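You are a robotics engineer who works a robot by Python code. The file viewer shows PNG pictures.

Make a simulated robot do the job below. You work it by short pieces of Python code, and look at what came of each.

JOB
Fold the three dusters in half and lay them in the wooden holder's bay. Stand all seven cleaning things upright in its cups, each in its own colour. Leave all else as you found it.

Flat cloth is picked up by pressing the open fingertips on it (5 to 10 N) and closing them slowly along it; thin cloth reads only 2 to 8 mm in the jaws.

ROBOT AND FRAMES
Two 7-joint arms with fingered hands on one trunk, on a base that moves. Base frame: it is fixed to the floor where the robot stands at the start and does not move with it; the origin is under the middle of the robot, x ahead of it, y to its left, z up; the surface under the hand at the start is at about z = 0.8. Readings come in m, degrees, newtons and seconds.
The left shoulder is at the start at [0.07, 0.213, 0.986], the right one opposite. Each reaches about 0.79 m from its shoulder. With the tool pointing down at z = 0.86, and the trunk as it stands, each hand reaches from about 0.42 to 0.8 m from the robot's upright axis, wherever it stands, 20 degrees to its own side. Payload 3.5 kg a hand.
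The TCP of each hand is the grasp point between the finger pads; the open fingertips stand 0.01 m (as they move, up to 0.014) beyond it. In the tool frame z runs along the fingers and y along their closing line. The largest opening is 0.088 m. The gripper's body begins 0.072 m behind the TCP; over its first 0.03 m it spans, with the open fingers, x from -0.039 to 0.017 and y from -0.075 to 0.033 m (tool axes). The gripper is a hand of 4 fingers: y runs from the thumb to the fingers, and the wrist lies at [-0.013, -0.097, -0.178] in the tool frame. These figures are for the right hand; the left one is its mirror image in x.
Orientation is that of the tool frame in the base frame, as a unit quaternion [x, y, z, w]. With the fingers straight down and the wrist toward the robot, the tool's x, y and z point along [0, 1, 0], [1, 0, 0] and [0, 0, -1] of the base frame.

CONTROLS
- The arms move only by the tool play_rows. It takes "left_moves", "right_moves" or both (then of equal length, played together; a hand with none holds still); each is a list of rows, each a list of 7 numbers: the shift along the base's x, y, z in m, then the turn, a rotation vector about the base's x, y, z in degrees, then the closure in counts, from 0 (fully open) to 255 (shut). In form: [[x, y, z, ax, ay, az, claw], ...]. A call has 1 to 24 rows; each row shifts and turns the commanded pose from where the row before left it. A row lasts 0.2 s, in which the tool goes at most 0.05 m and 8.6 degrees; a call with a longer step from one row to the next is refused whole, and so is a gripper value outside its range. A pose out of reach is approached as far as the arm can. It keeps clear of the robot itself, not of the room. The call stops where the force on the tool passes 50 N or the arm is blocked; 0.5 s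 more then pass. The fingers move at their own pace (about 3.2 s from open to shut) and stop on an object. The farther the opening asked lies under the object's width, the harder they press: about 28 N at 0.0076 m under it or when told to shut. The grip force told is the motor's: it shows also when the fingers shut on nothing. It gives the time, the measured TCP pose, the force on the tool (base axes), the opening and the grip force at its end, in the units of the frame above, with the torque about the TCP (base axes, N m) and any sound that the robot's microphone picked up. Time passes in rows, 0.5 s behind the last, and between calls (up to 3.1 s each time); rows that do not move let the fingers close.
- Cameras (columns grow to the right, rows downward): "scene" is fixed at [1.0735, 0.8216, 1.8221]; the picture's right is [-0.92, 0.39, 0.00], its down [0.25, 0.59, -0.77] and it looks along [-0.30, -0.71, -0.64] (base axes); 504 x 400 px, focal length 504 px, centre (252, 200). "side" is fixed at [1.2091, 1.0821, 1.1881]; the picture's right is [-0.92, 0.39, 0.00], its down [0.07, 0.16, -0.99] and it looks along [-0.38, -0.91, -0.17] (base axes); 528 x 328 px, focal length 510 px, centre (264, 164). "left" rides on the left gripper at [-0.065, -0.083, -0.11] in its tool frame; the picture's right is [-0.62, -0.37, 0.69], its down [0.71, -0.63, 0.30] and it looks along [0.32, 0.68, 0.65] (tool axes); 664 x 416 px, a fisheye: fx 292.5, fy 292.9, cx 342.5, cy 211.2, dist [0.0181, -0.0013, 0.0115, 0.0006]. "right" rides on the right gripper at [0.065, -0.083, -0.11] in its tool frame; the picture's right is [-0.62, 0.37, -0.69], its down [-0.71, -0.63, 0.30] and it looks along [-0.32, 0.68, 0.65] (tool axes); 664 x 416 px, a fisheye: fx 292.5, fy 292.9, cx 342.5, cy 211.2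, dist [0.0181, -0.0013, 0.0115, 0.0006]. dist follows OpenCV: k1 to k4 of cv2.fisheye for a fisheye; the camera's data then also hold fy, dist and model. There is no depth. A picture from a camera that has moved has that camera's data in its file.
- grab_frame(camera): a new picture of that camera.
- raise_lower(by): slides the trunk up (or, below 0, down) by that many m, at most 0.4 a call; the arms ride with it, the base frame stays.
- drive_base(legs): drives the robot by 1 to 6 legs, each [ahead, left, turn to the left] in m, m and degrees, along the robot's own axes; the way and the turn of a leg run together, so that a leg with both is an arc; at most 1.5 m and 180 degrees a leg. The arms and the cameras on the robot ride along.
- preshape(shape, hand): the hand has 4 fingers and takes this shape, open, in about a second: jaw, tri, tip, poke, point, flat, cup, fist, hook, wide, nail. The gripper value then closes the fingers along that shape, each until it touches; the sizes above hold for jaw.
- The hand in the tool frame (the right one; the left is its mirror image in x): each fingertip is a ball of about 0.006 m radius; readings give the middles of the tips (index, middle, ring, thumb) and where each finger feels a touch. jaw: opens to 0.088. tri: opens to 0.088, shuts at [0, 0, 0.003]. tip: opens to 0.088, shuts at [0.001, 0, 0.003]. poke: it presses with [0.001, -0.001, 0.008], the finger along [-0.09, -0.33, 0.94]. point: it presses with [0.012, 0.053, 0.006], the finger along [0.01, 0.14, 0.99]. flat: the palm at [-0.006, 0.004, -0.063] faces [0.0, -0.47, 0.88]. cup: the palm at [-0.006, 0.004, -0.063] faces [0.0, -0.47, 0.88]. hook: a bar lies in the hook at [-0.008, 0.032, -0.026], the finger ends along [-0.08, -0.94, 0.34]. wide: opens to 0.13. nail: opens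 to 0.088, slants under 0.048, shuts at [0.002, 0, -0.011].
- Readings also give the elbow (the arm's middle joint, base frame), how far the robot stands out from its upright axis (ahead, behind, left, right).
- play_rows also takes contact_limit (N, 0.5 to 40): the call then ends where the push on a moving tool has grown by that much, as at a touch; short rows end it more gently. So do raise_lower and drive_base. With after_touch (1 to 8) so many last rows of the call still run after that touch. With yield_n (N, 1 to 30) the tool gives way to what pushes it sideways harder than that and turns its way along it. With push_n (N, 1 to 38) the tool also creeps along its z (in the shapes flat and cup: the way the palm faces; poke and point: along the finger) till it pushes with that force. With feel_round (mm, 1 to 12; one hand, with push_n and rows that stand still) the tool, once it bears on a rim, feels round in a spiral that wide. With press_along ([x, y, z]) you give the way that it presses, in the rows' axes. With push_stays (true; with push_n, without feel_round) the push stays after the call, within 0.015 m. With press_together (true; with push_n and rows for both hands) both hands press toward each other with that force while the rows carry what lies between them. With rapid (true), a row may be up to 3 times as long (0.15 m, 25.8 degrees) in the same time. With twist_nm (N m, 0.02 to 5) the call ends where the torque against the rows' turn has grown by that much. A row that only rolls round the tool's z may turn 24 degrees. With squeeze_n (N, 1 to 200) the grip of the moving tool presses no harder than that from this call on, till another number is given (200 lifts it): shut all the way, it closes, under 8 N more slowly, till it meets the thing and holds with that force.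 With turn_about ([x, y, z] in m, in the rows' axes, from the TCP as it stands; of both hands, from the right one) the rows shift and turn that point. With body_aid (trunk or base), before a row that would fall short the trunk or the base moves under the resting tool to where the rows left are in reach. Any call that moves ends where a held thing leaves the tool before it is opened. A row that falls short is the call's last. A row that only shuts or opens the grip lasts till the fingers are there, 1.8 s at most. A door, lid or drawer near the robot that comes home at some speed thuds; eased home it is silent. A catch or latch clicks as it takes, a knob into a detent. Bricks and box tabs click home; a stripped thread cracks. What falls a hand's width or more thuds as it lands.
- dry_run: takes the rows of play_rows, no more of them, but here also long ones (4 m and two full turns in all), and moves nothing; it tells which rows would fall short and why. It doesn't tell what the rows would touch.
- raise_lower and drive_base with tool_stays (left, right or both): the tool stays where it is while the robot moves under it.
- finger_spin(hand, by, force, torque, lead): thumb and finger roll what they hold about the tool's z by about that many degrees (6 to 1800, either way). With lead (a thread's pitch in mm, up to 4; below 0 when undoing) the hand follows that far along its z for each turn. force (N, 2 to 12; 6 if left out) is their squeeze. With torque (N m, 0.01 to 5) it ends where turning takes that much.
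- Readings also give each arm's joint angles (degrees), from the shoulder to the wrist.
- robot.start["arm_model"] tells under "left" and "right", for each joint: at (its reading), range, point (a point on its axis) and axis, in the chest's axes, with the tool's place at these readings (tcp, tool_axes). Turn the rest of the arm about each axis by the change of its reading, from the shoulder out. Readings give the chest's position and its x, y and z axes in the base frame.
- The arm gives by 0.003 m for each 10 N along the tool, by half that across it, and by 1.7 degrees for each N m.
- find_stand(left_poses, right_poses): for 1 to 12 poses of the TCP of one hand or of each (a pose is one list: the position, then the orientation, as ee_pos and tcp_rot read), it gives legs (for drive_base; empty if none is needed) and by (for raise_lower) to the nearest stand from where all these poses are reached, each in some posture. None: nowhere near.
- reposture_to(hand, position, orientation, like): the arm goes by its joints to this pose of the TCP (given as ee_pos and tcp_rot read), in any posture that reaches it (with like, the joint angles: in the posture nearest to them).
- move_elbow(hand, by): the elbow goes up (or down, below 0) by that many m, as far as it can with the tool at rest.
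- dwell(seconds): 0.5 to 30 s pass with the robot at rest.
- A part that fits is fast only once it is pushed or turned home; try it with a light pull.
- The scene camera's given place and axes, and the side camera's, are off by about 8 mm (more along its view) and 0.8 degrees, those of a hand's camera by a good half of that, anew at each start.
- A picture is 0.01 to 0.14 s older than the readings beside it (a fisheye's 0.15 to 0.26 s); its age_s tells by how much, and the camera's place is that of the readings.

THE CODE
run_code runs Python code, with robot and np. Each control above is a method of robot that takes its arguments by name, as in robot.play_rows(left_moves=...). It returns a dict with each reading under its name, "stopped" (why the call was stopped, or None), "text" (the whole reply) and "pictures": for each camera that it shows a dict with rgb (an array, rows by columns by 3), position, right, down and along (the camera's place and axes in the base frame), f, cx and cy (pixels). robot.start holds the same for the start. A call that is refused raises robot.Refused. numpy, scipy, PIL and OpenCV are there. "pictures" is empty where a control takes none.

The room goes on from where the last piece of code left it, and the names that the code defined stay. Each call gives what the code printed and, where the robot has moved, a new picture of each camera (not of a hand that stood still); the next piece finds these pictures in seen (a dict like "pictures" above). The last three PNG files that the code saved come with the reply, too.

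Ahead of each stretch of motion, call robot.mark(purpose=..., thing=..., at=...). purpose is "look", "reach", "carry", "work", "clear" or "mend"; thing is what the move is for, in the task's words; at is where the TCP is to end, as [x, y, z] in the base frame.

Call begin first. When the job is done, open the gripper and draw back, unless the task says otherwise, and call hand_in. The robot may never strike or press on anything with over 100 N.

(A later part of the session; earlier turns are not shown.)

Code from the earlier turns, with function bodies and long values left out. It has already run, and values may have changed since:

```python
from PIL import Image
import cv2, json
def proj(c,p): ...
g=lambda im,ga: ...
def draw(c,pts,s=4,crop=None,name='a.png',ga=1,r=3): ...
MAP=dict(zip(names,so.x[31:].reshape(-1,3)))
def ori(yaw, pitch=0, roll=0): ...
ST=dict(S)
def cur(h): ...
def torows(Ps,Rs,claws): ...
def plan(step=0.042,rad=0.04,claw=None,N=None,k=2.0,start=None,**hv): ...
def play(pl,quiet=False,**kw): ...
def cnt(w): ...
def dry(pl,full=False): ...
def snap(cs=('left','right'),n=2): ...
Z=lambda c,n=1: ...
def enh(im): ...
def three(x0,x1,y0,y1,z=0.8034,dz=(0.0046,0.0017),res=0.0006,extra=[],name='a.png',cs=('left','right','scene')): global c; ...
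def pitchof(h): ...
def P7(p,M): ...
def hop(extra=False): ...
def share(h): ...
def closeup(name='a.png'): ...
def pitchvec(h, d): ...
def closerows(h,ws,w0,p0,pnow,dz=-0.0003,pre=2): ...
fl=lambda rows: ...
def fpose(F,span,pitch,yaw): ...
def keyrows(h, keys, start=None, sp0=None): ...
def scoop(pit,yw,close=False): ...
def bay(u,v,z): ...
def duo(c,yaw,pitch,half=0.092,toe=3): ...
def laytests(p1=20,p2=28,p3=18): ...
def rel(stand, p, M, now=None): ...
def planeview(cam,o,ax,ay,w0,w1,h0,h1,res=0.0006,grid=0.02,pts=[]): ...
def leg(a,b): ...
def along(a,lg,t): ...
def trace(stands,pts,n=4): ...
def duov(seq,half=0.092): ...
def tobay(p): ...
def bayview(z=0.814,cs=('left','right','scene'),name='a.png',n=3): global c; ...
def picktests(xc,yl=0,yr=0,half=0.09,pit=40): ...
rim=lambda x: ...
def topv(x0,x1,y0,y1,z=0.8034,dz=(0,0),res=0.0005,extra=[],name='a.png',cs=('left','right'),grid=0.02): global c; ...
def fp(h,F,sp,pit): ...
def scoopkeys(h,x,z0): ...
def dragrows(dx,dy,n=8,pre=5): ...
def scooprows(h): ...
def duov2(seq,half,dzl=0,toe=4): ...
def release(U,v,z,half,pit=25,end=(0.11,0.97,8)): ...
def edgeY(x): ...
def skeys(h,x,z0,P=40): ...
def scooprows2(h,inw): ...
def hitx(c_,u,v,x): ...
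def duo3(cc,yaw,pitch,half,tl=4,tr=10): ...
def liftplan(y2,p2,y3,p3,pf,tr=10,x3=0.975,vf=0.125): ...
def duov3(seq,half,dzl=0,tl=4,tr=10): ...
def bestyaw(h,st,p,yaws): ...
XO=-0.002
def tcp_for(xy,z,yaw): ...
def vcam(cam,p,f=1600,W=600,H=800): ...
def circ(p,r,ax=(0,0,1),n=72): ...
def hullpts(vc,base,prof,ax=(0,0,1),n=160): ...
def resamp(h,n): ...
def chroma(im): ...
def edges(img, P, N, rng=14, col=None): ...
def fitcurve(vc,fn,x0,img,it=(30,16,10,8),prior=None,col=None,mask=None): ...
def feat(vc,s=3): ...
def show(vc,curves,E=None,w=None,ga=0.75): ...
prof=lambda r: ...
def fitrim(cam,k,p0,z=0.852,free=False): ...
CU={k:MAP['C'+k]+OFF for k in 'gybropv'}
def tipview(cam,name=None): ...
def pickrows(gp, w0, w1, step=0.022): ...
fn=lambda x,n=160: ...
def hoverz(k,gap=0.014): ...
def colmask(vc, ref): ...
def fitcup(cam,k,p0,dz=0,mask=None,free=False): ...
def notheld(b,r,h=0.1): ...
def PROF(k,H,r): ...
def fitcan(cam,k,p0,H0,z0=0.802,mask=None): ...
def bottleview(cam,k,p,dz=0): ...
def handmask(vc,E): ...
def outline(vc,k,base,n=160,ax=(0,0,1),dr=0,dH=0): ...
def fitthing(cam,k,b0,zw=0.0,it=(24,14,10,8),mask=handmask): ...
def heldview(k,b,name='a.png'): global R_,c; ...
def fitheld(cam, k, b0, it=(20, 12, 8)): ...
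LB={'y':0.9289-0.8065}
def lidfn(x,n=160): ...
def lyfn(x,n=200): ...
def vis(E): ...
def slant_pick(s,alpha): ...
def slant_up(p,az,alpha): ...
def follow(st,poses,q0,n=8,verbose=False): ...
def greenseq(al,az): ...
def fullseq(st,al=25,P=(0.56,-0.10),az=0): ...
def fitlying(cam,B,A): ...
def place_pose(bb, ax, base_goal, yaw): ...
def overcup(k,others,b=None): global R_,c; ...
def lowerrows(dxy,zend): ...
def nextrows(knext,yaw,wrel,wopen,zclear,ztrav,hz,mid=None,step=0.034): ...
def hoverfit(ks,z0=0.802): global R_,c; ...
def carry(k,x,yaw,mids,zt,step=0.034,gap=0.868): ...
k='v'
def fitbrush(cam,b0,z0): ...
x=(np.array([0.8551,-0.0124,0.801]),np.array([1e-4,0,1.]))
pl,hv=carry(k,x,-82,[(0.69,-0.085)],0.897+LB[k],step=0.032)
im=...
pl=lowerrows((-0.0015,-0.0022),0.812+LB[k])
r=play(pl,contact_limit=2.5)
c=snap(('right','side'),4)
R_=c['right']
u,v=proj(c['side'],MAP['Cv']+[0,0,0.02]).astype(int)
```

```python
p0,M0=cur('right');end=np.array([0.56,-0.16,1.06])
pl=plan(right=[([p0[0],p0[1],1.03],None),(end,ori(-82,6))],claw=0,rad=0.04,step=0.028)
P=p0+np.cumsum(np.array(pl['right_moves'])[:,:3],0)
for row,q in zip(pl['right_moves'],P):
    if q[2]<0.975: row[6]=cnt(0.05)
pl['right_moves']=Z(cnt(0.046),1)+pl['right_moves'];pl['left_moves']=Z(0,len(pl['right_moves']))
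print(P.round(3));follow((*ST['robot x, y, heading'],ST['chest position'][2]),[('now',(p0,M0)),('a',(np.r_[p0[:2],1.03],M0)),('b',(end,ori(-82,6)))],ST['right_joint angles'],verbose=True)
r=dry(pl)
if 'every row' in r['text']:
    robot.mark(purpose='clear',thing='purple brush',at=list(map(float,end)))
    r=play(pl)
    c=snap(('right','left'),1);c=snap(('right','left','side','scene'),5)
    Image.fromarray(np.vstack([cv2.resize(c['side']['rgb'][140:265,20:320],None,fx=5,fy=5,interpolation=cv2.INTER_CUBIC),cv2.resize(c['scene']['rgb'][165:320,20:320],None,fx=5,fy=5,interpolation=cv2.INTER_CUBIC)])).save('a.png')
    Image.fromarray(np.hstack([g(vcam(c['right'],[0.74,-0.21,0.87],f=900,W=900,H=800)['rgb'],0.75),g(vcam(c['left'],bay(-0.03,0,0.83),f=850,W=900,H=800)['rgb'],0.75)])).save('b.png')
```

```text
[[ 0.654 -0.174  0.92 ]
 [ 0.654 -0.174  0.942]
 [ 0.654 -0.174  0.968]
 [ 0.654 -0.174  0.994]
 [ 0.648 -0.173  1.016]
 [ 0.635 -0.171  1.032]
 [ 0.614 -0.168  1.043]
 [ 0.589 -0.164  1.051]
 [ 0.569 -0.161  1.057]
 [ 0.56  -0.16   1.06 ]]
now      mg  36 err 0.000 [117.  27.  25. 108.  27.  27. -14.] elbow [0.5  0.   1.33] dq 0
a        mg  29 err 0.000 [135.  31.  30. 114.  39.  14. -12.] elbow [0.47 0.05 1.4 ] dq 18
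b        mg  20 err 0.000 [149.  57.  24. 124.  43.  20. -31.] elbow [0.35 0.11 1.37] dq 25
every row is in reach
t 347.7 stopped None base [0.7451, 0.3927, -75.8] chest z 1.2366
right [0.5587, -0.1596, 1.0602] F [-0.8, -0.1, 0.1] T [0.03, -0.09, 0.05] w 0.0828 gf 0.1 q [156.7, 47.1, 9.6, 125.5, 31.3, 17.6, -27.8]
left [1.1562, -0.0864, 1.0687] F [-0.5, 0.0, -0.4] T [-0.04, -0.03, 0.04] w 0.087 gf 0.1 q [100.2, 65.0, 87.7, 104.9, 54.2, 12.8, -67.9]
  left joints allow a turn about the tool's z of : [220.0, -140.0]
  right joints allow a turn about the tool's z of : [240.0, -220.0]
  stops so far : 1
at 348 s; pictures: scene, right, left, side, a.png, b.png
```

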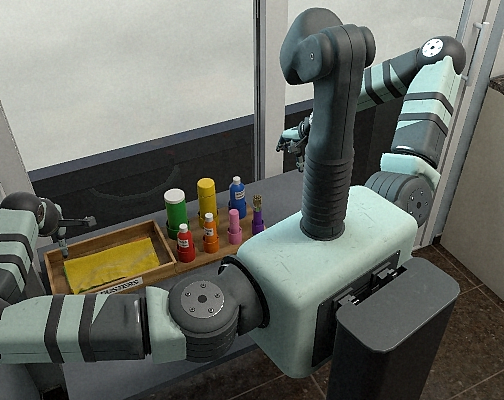

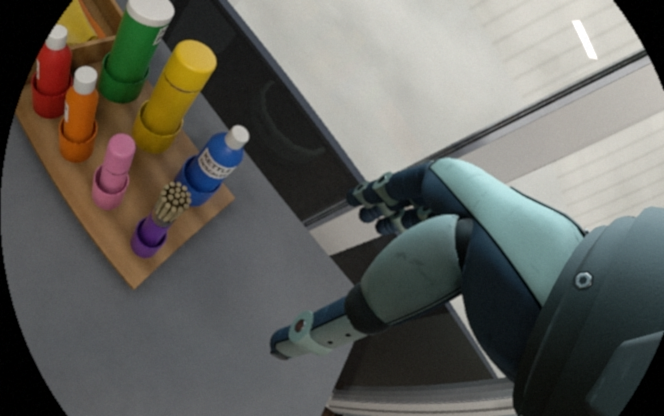

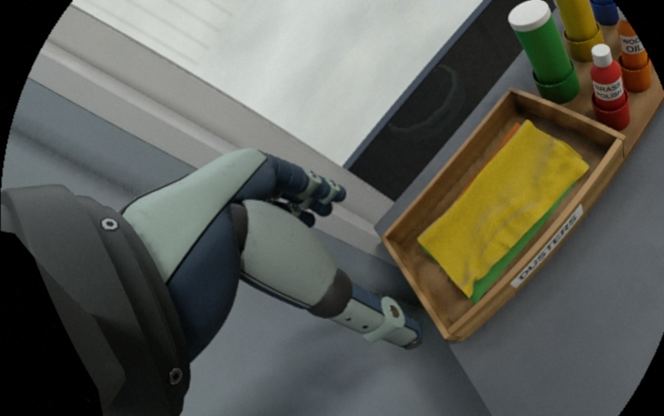

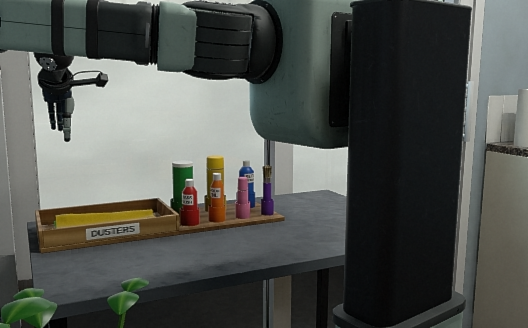

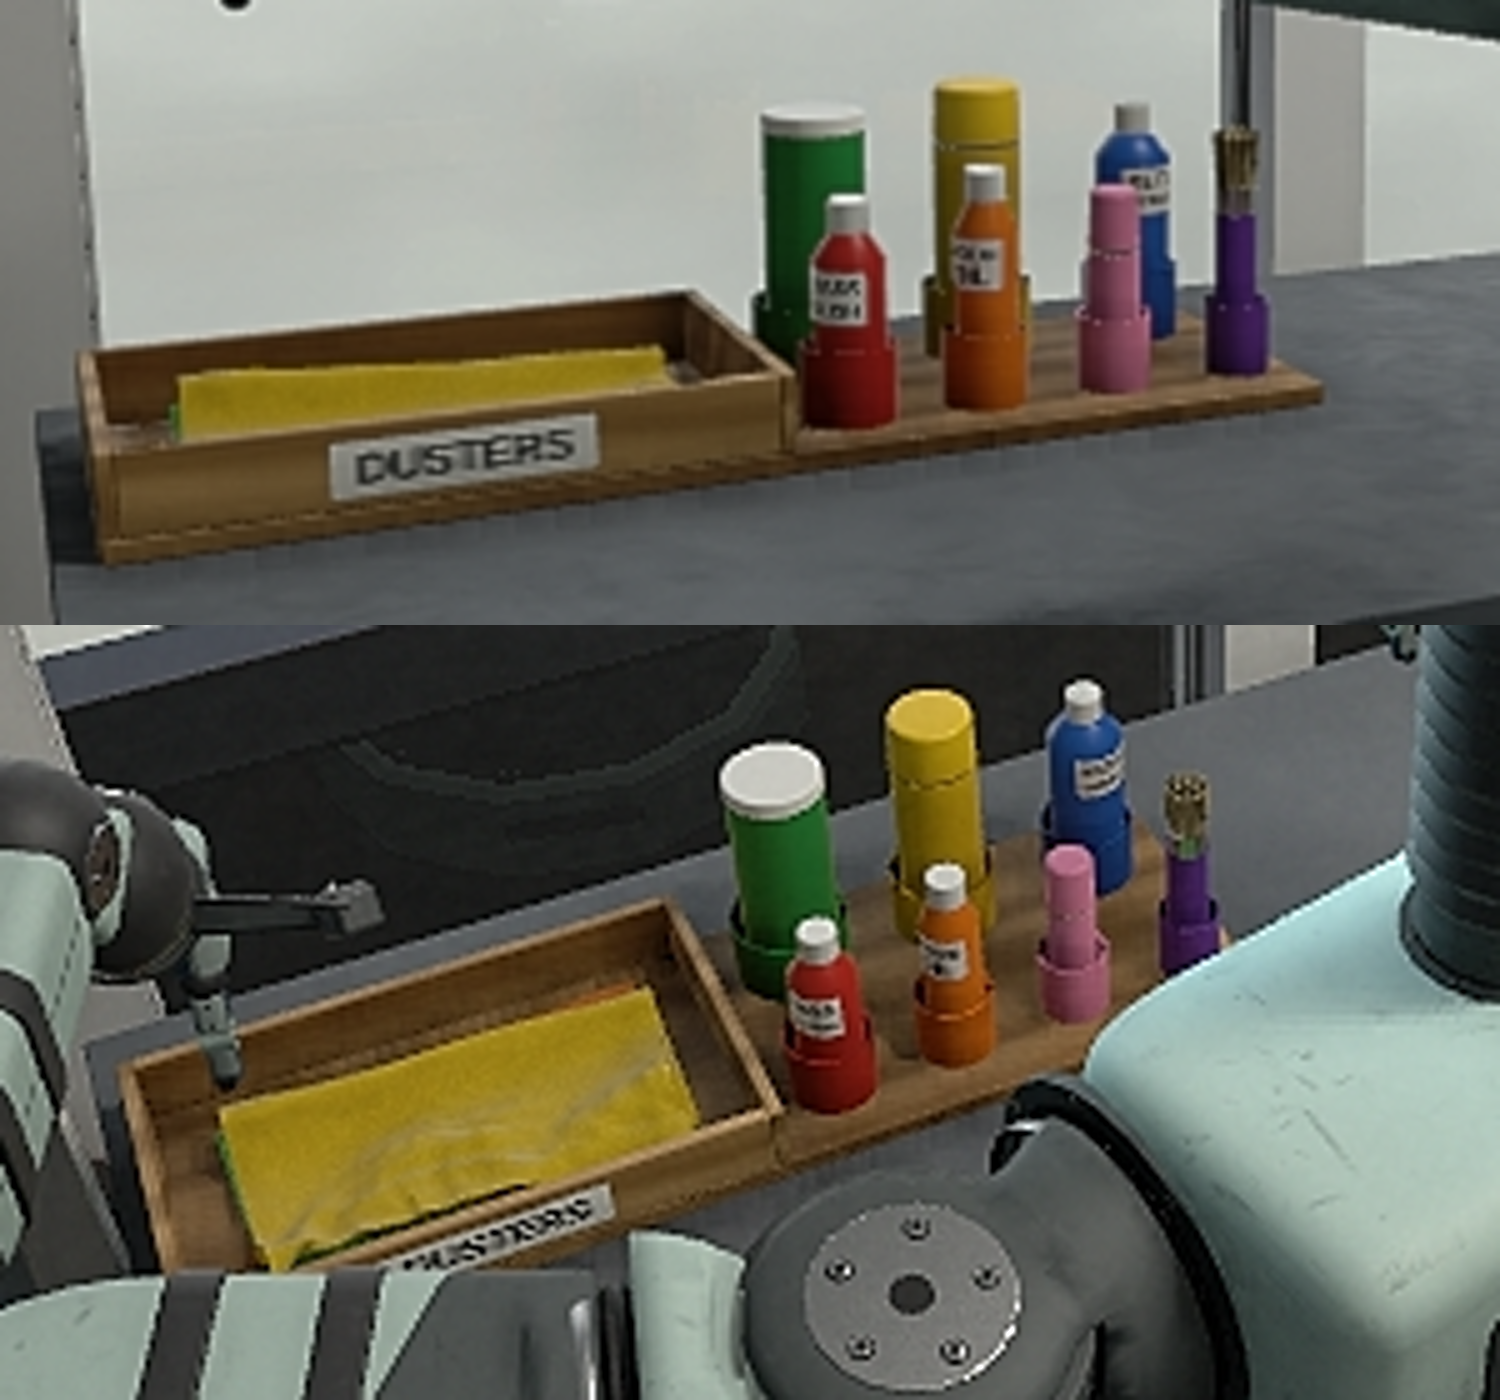

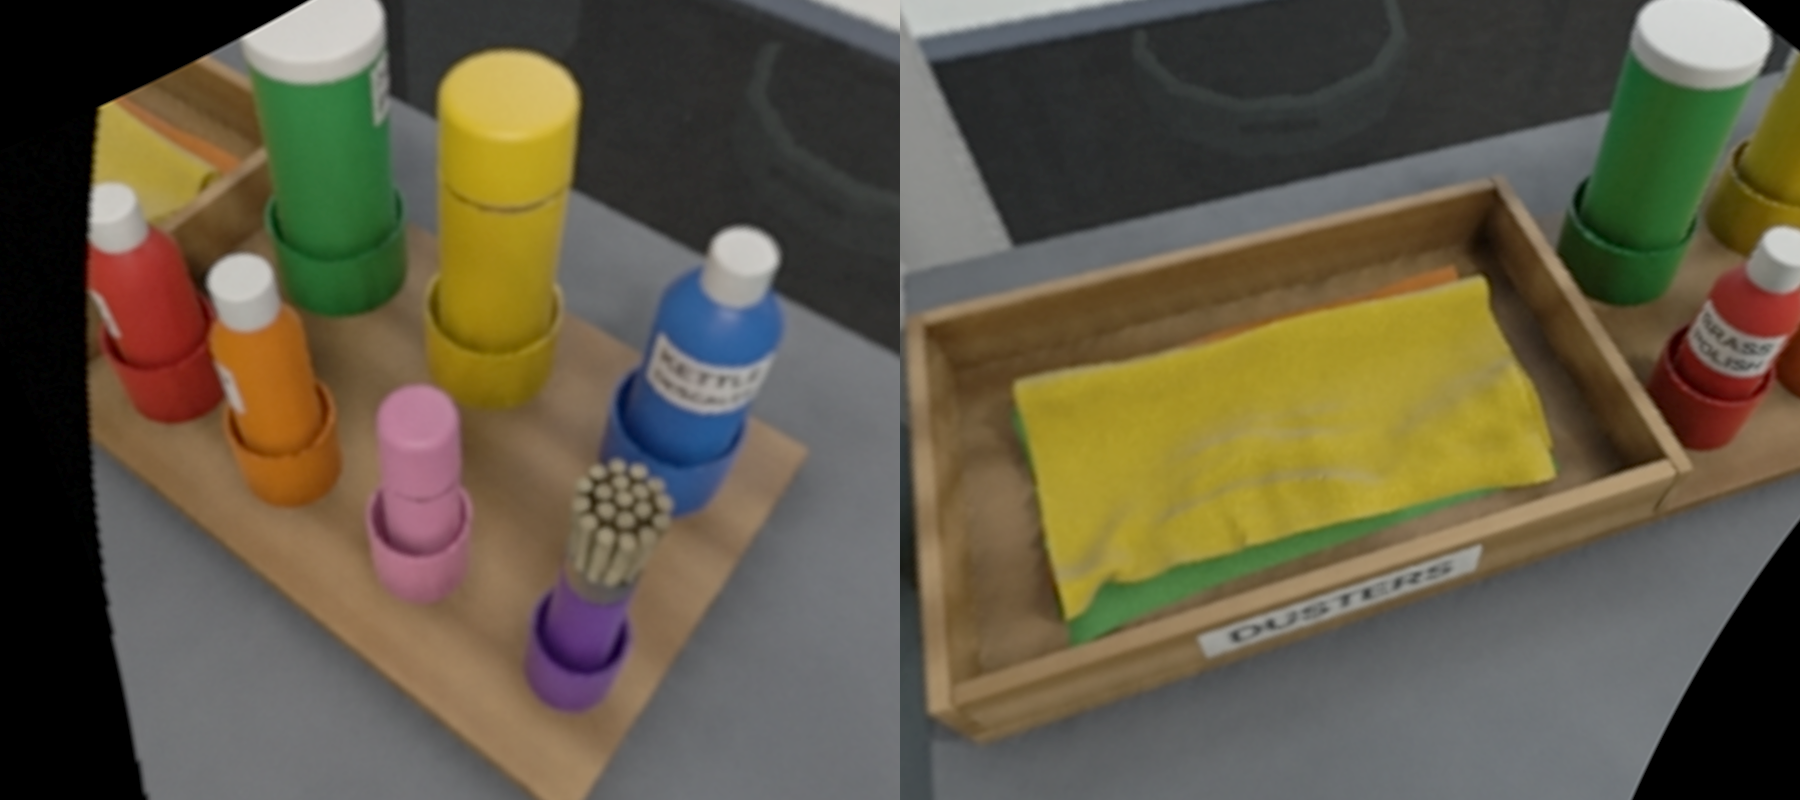

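```python
c=snap(('side','scene'),3);P0=robot.start['pictures']
A=np.hstack([P0['scene']['rgb'],c['scene']['rgb']]);B=np.hstack([P0['side']['rgb'],c['side']['rgb']])
Image.fromarray(cv2.resize(A,None,fx=1.8,fy=1.8,interpolation=cv2.INTER_CUBIC)).save('a.png')
Image.fromarray(cv2.resize(B,None,fx=1.8,fy=1.8,interpolation=cv2.INTER_CUBIC)).save('b.png')
draw(c['side'],[MAP[k] for k in ('bFm','bFp','bNm','bNp','bdNm')],s=5,crop=(20,140,320,265),name='c.png')
```

```text
at 348 s; pictures: a.png, b.png, c.png
```

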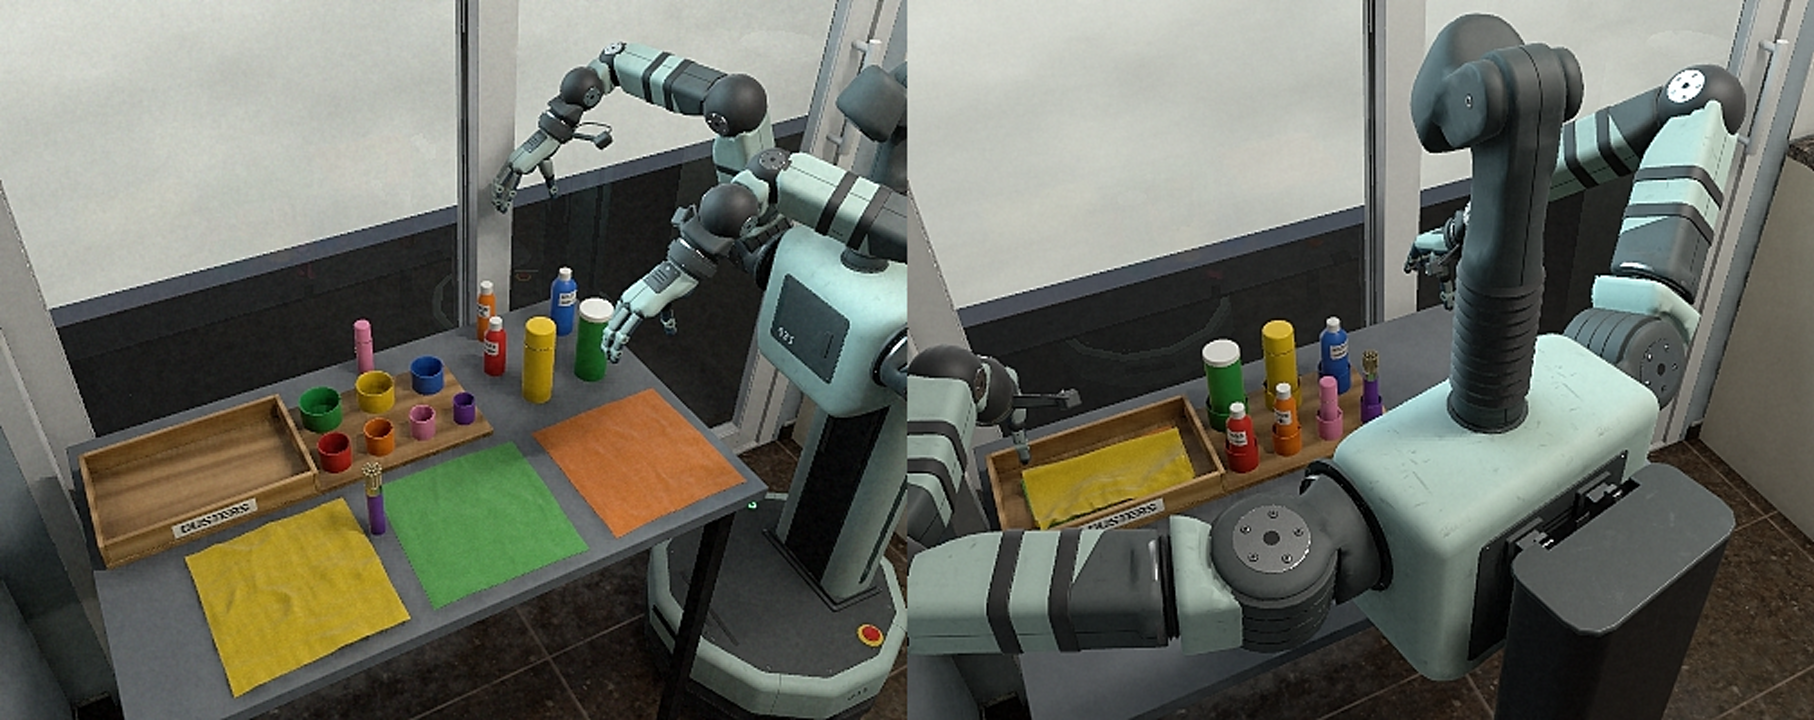

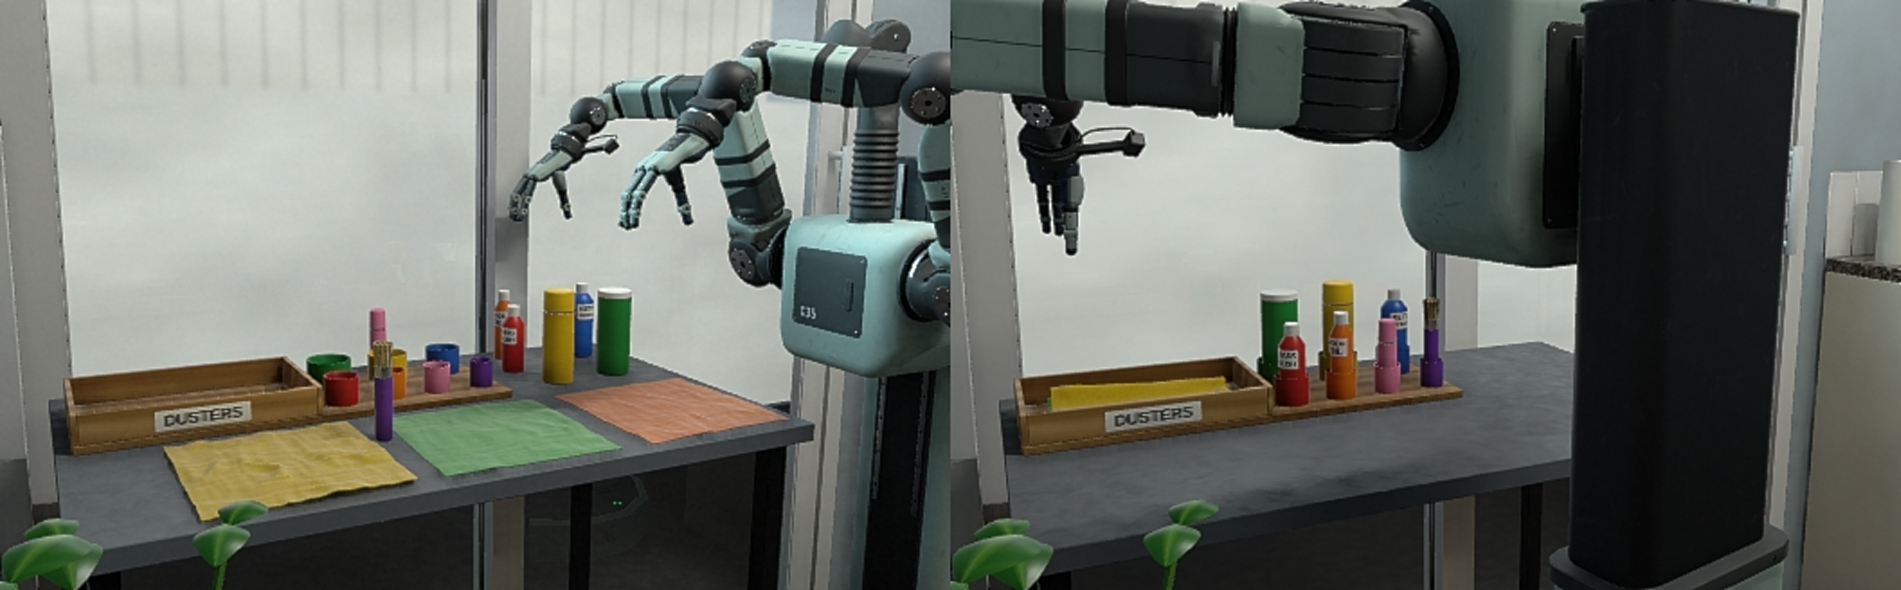

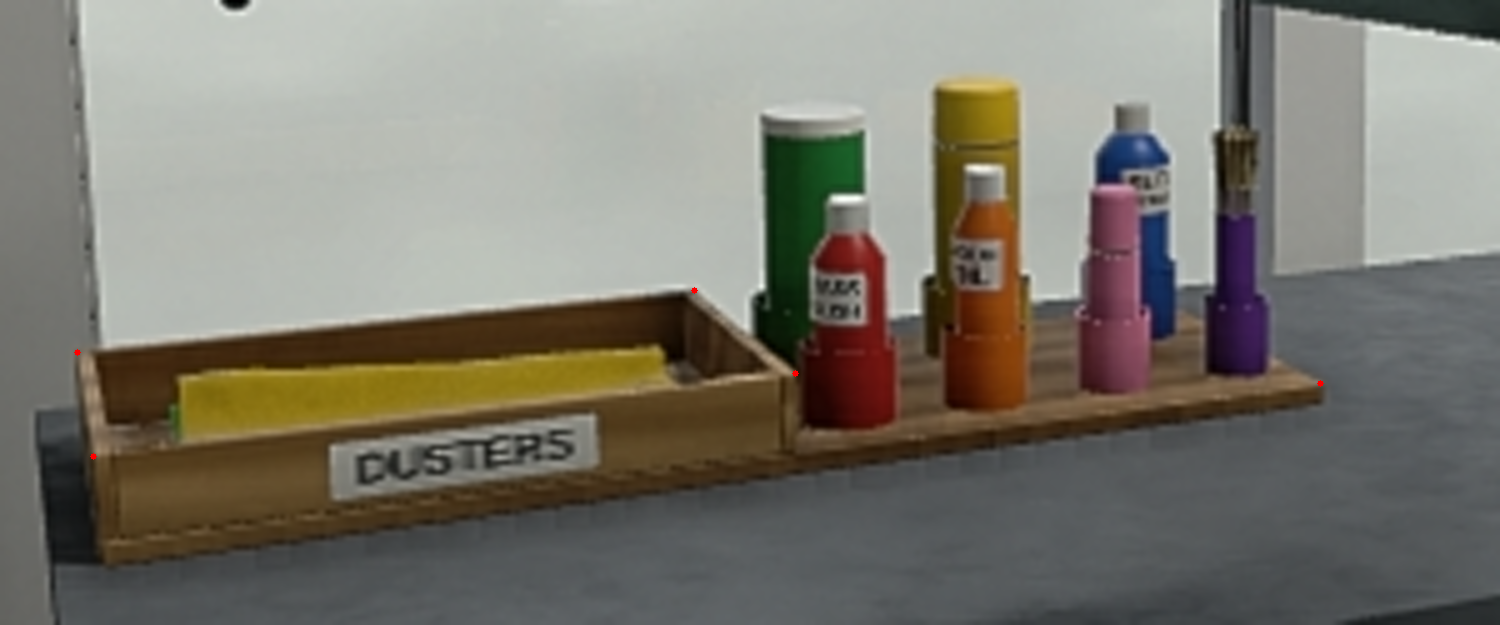

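Request:
hand_in()

```text
Handed in.
```

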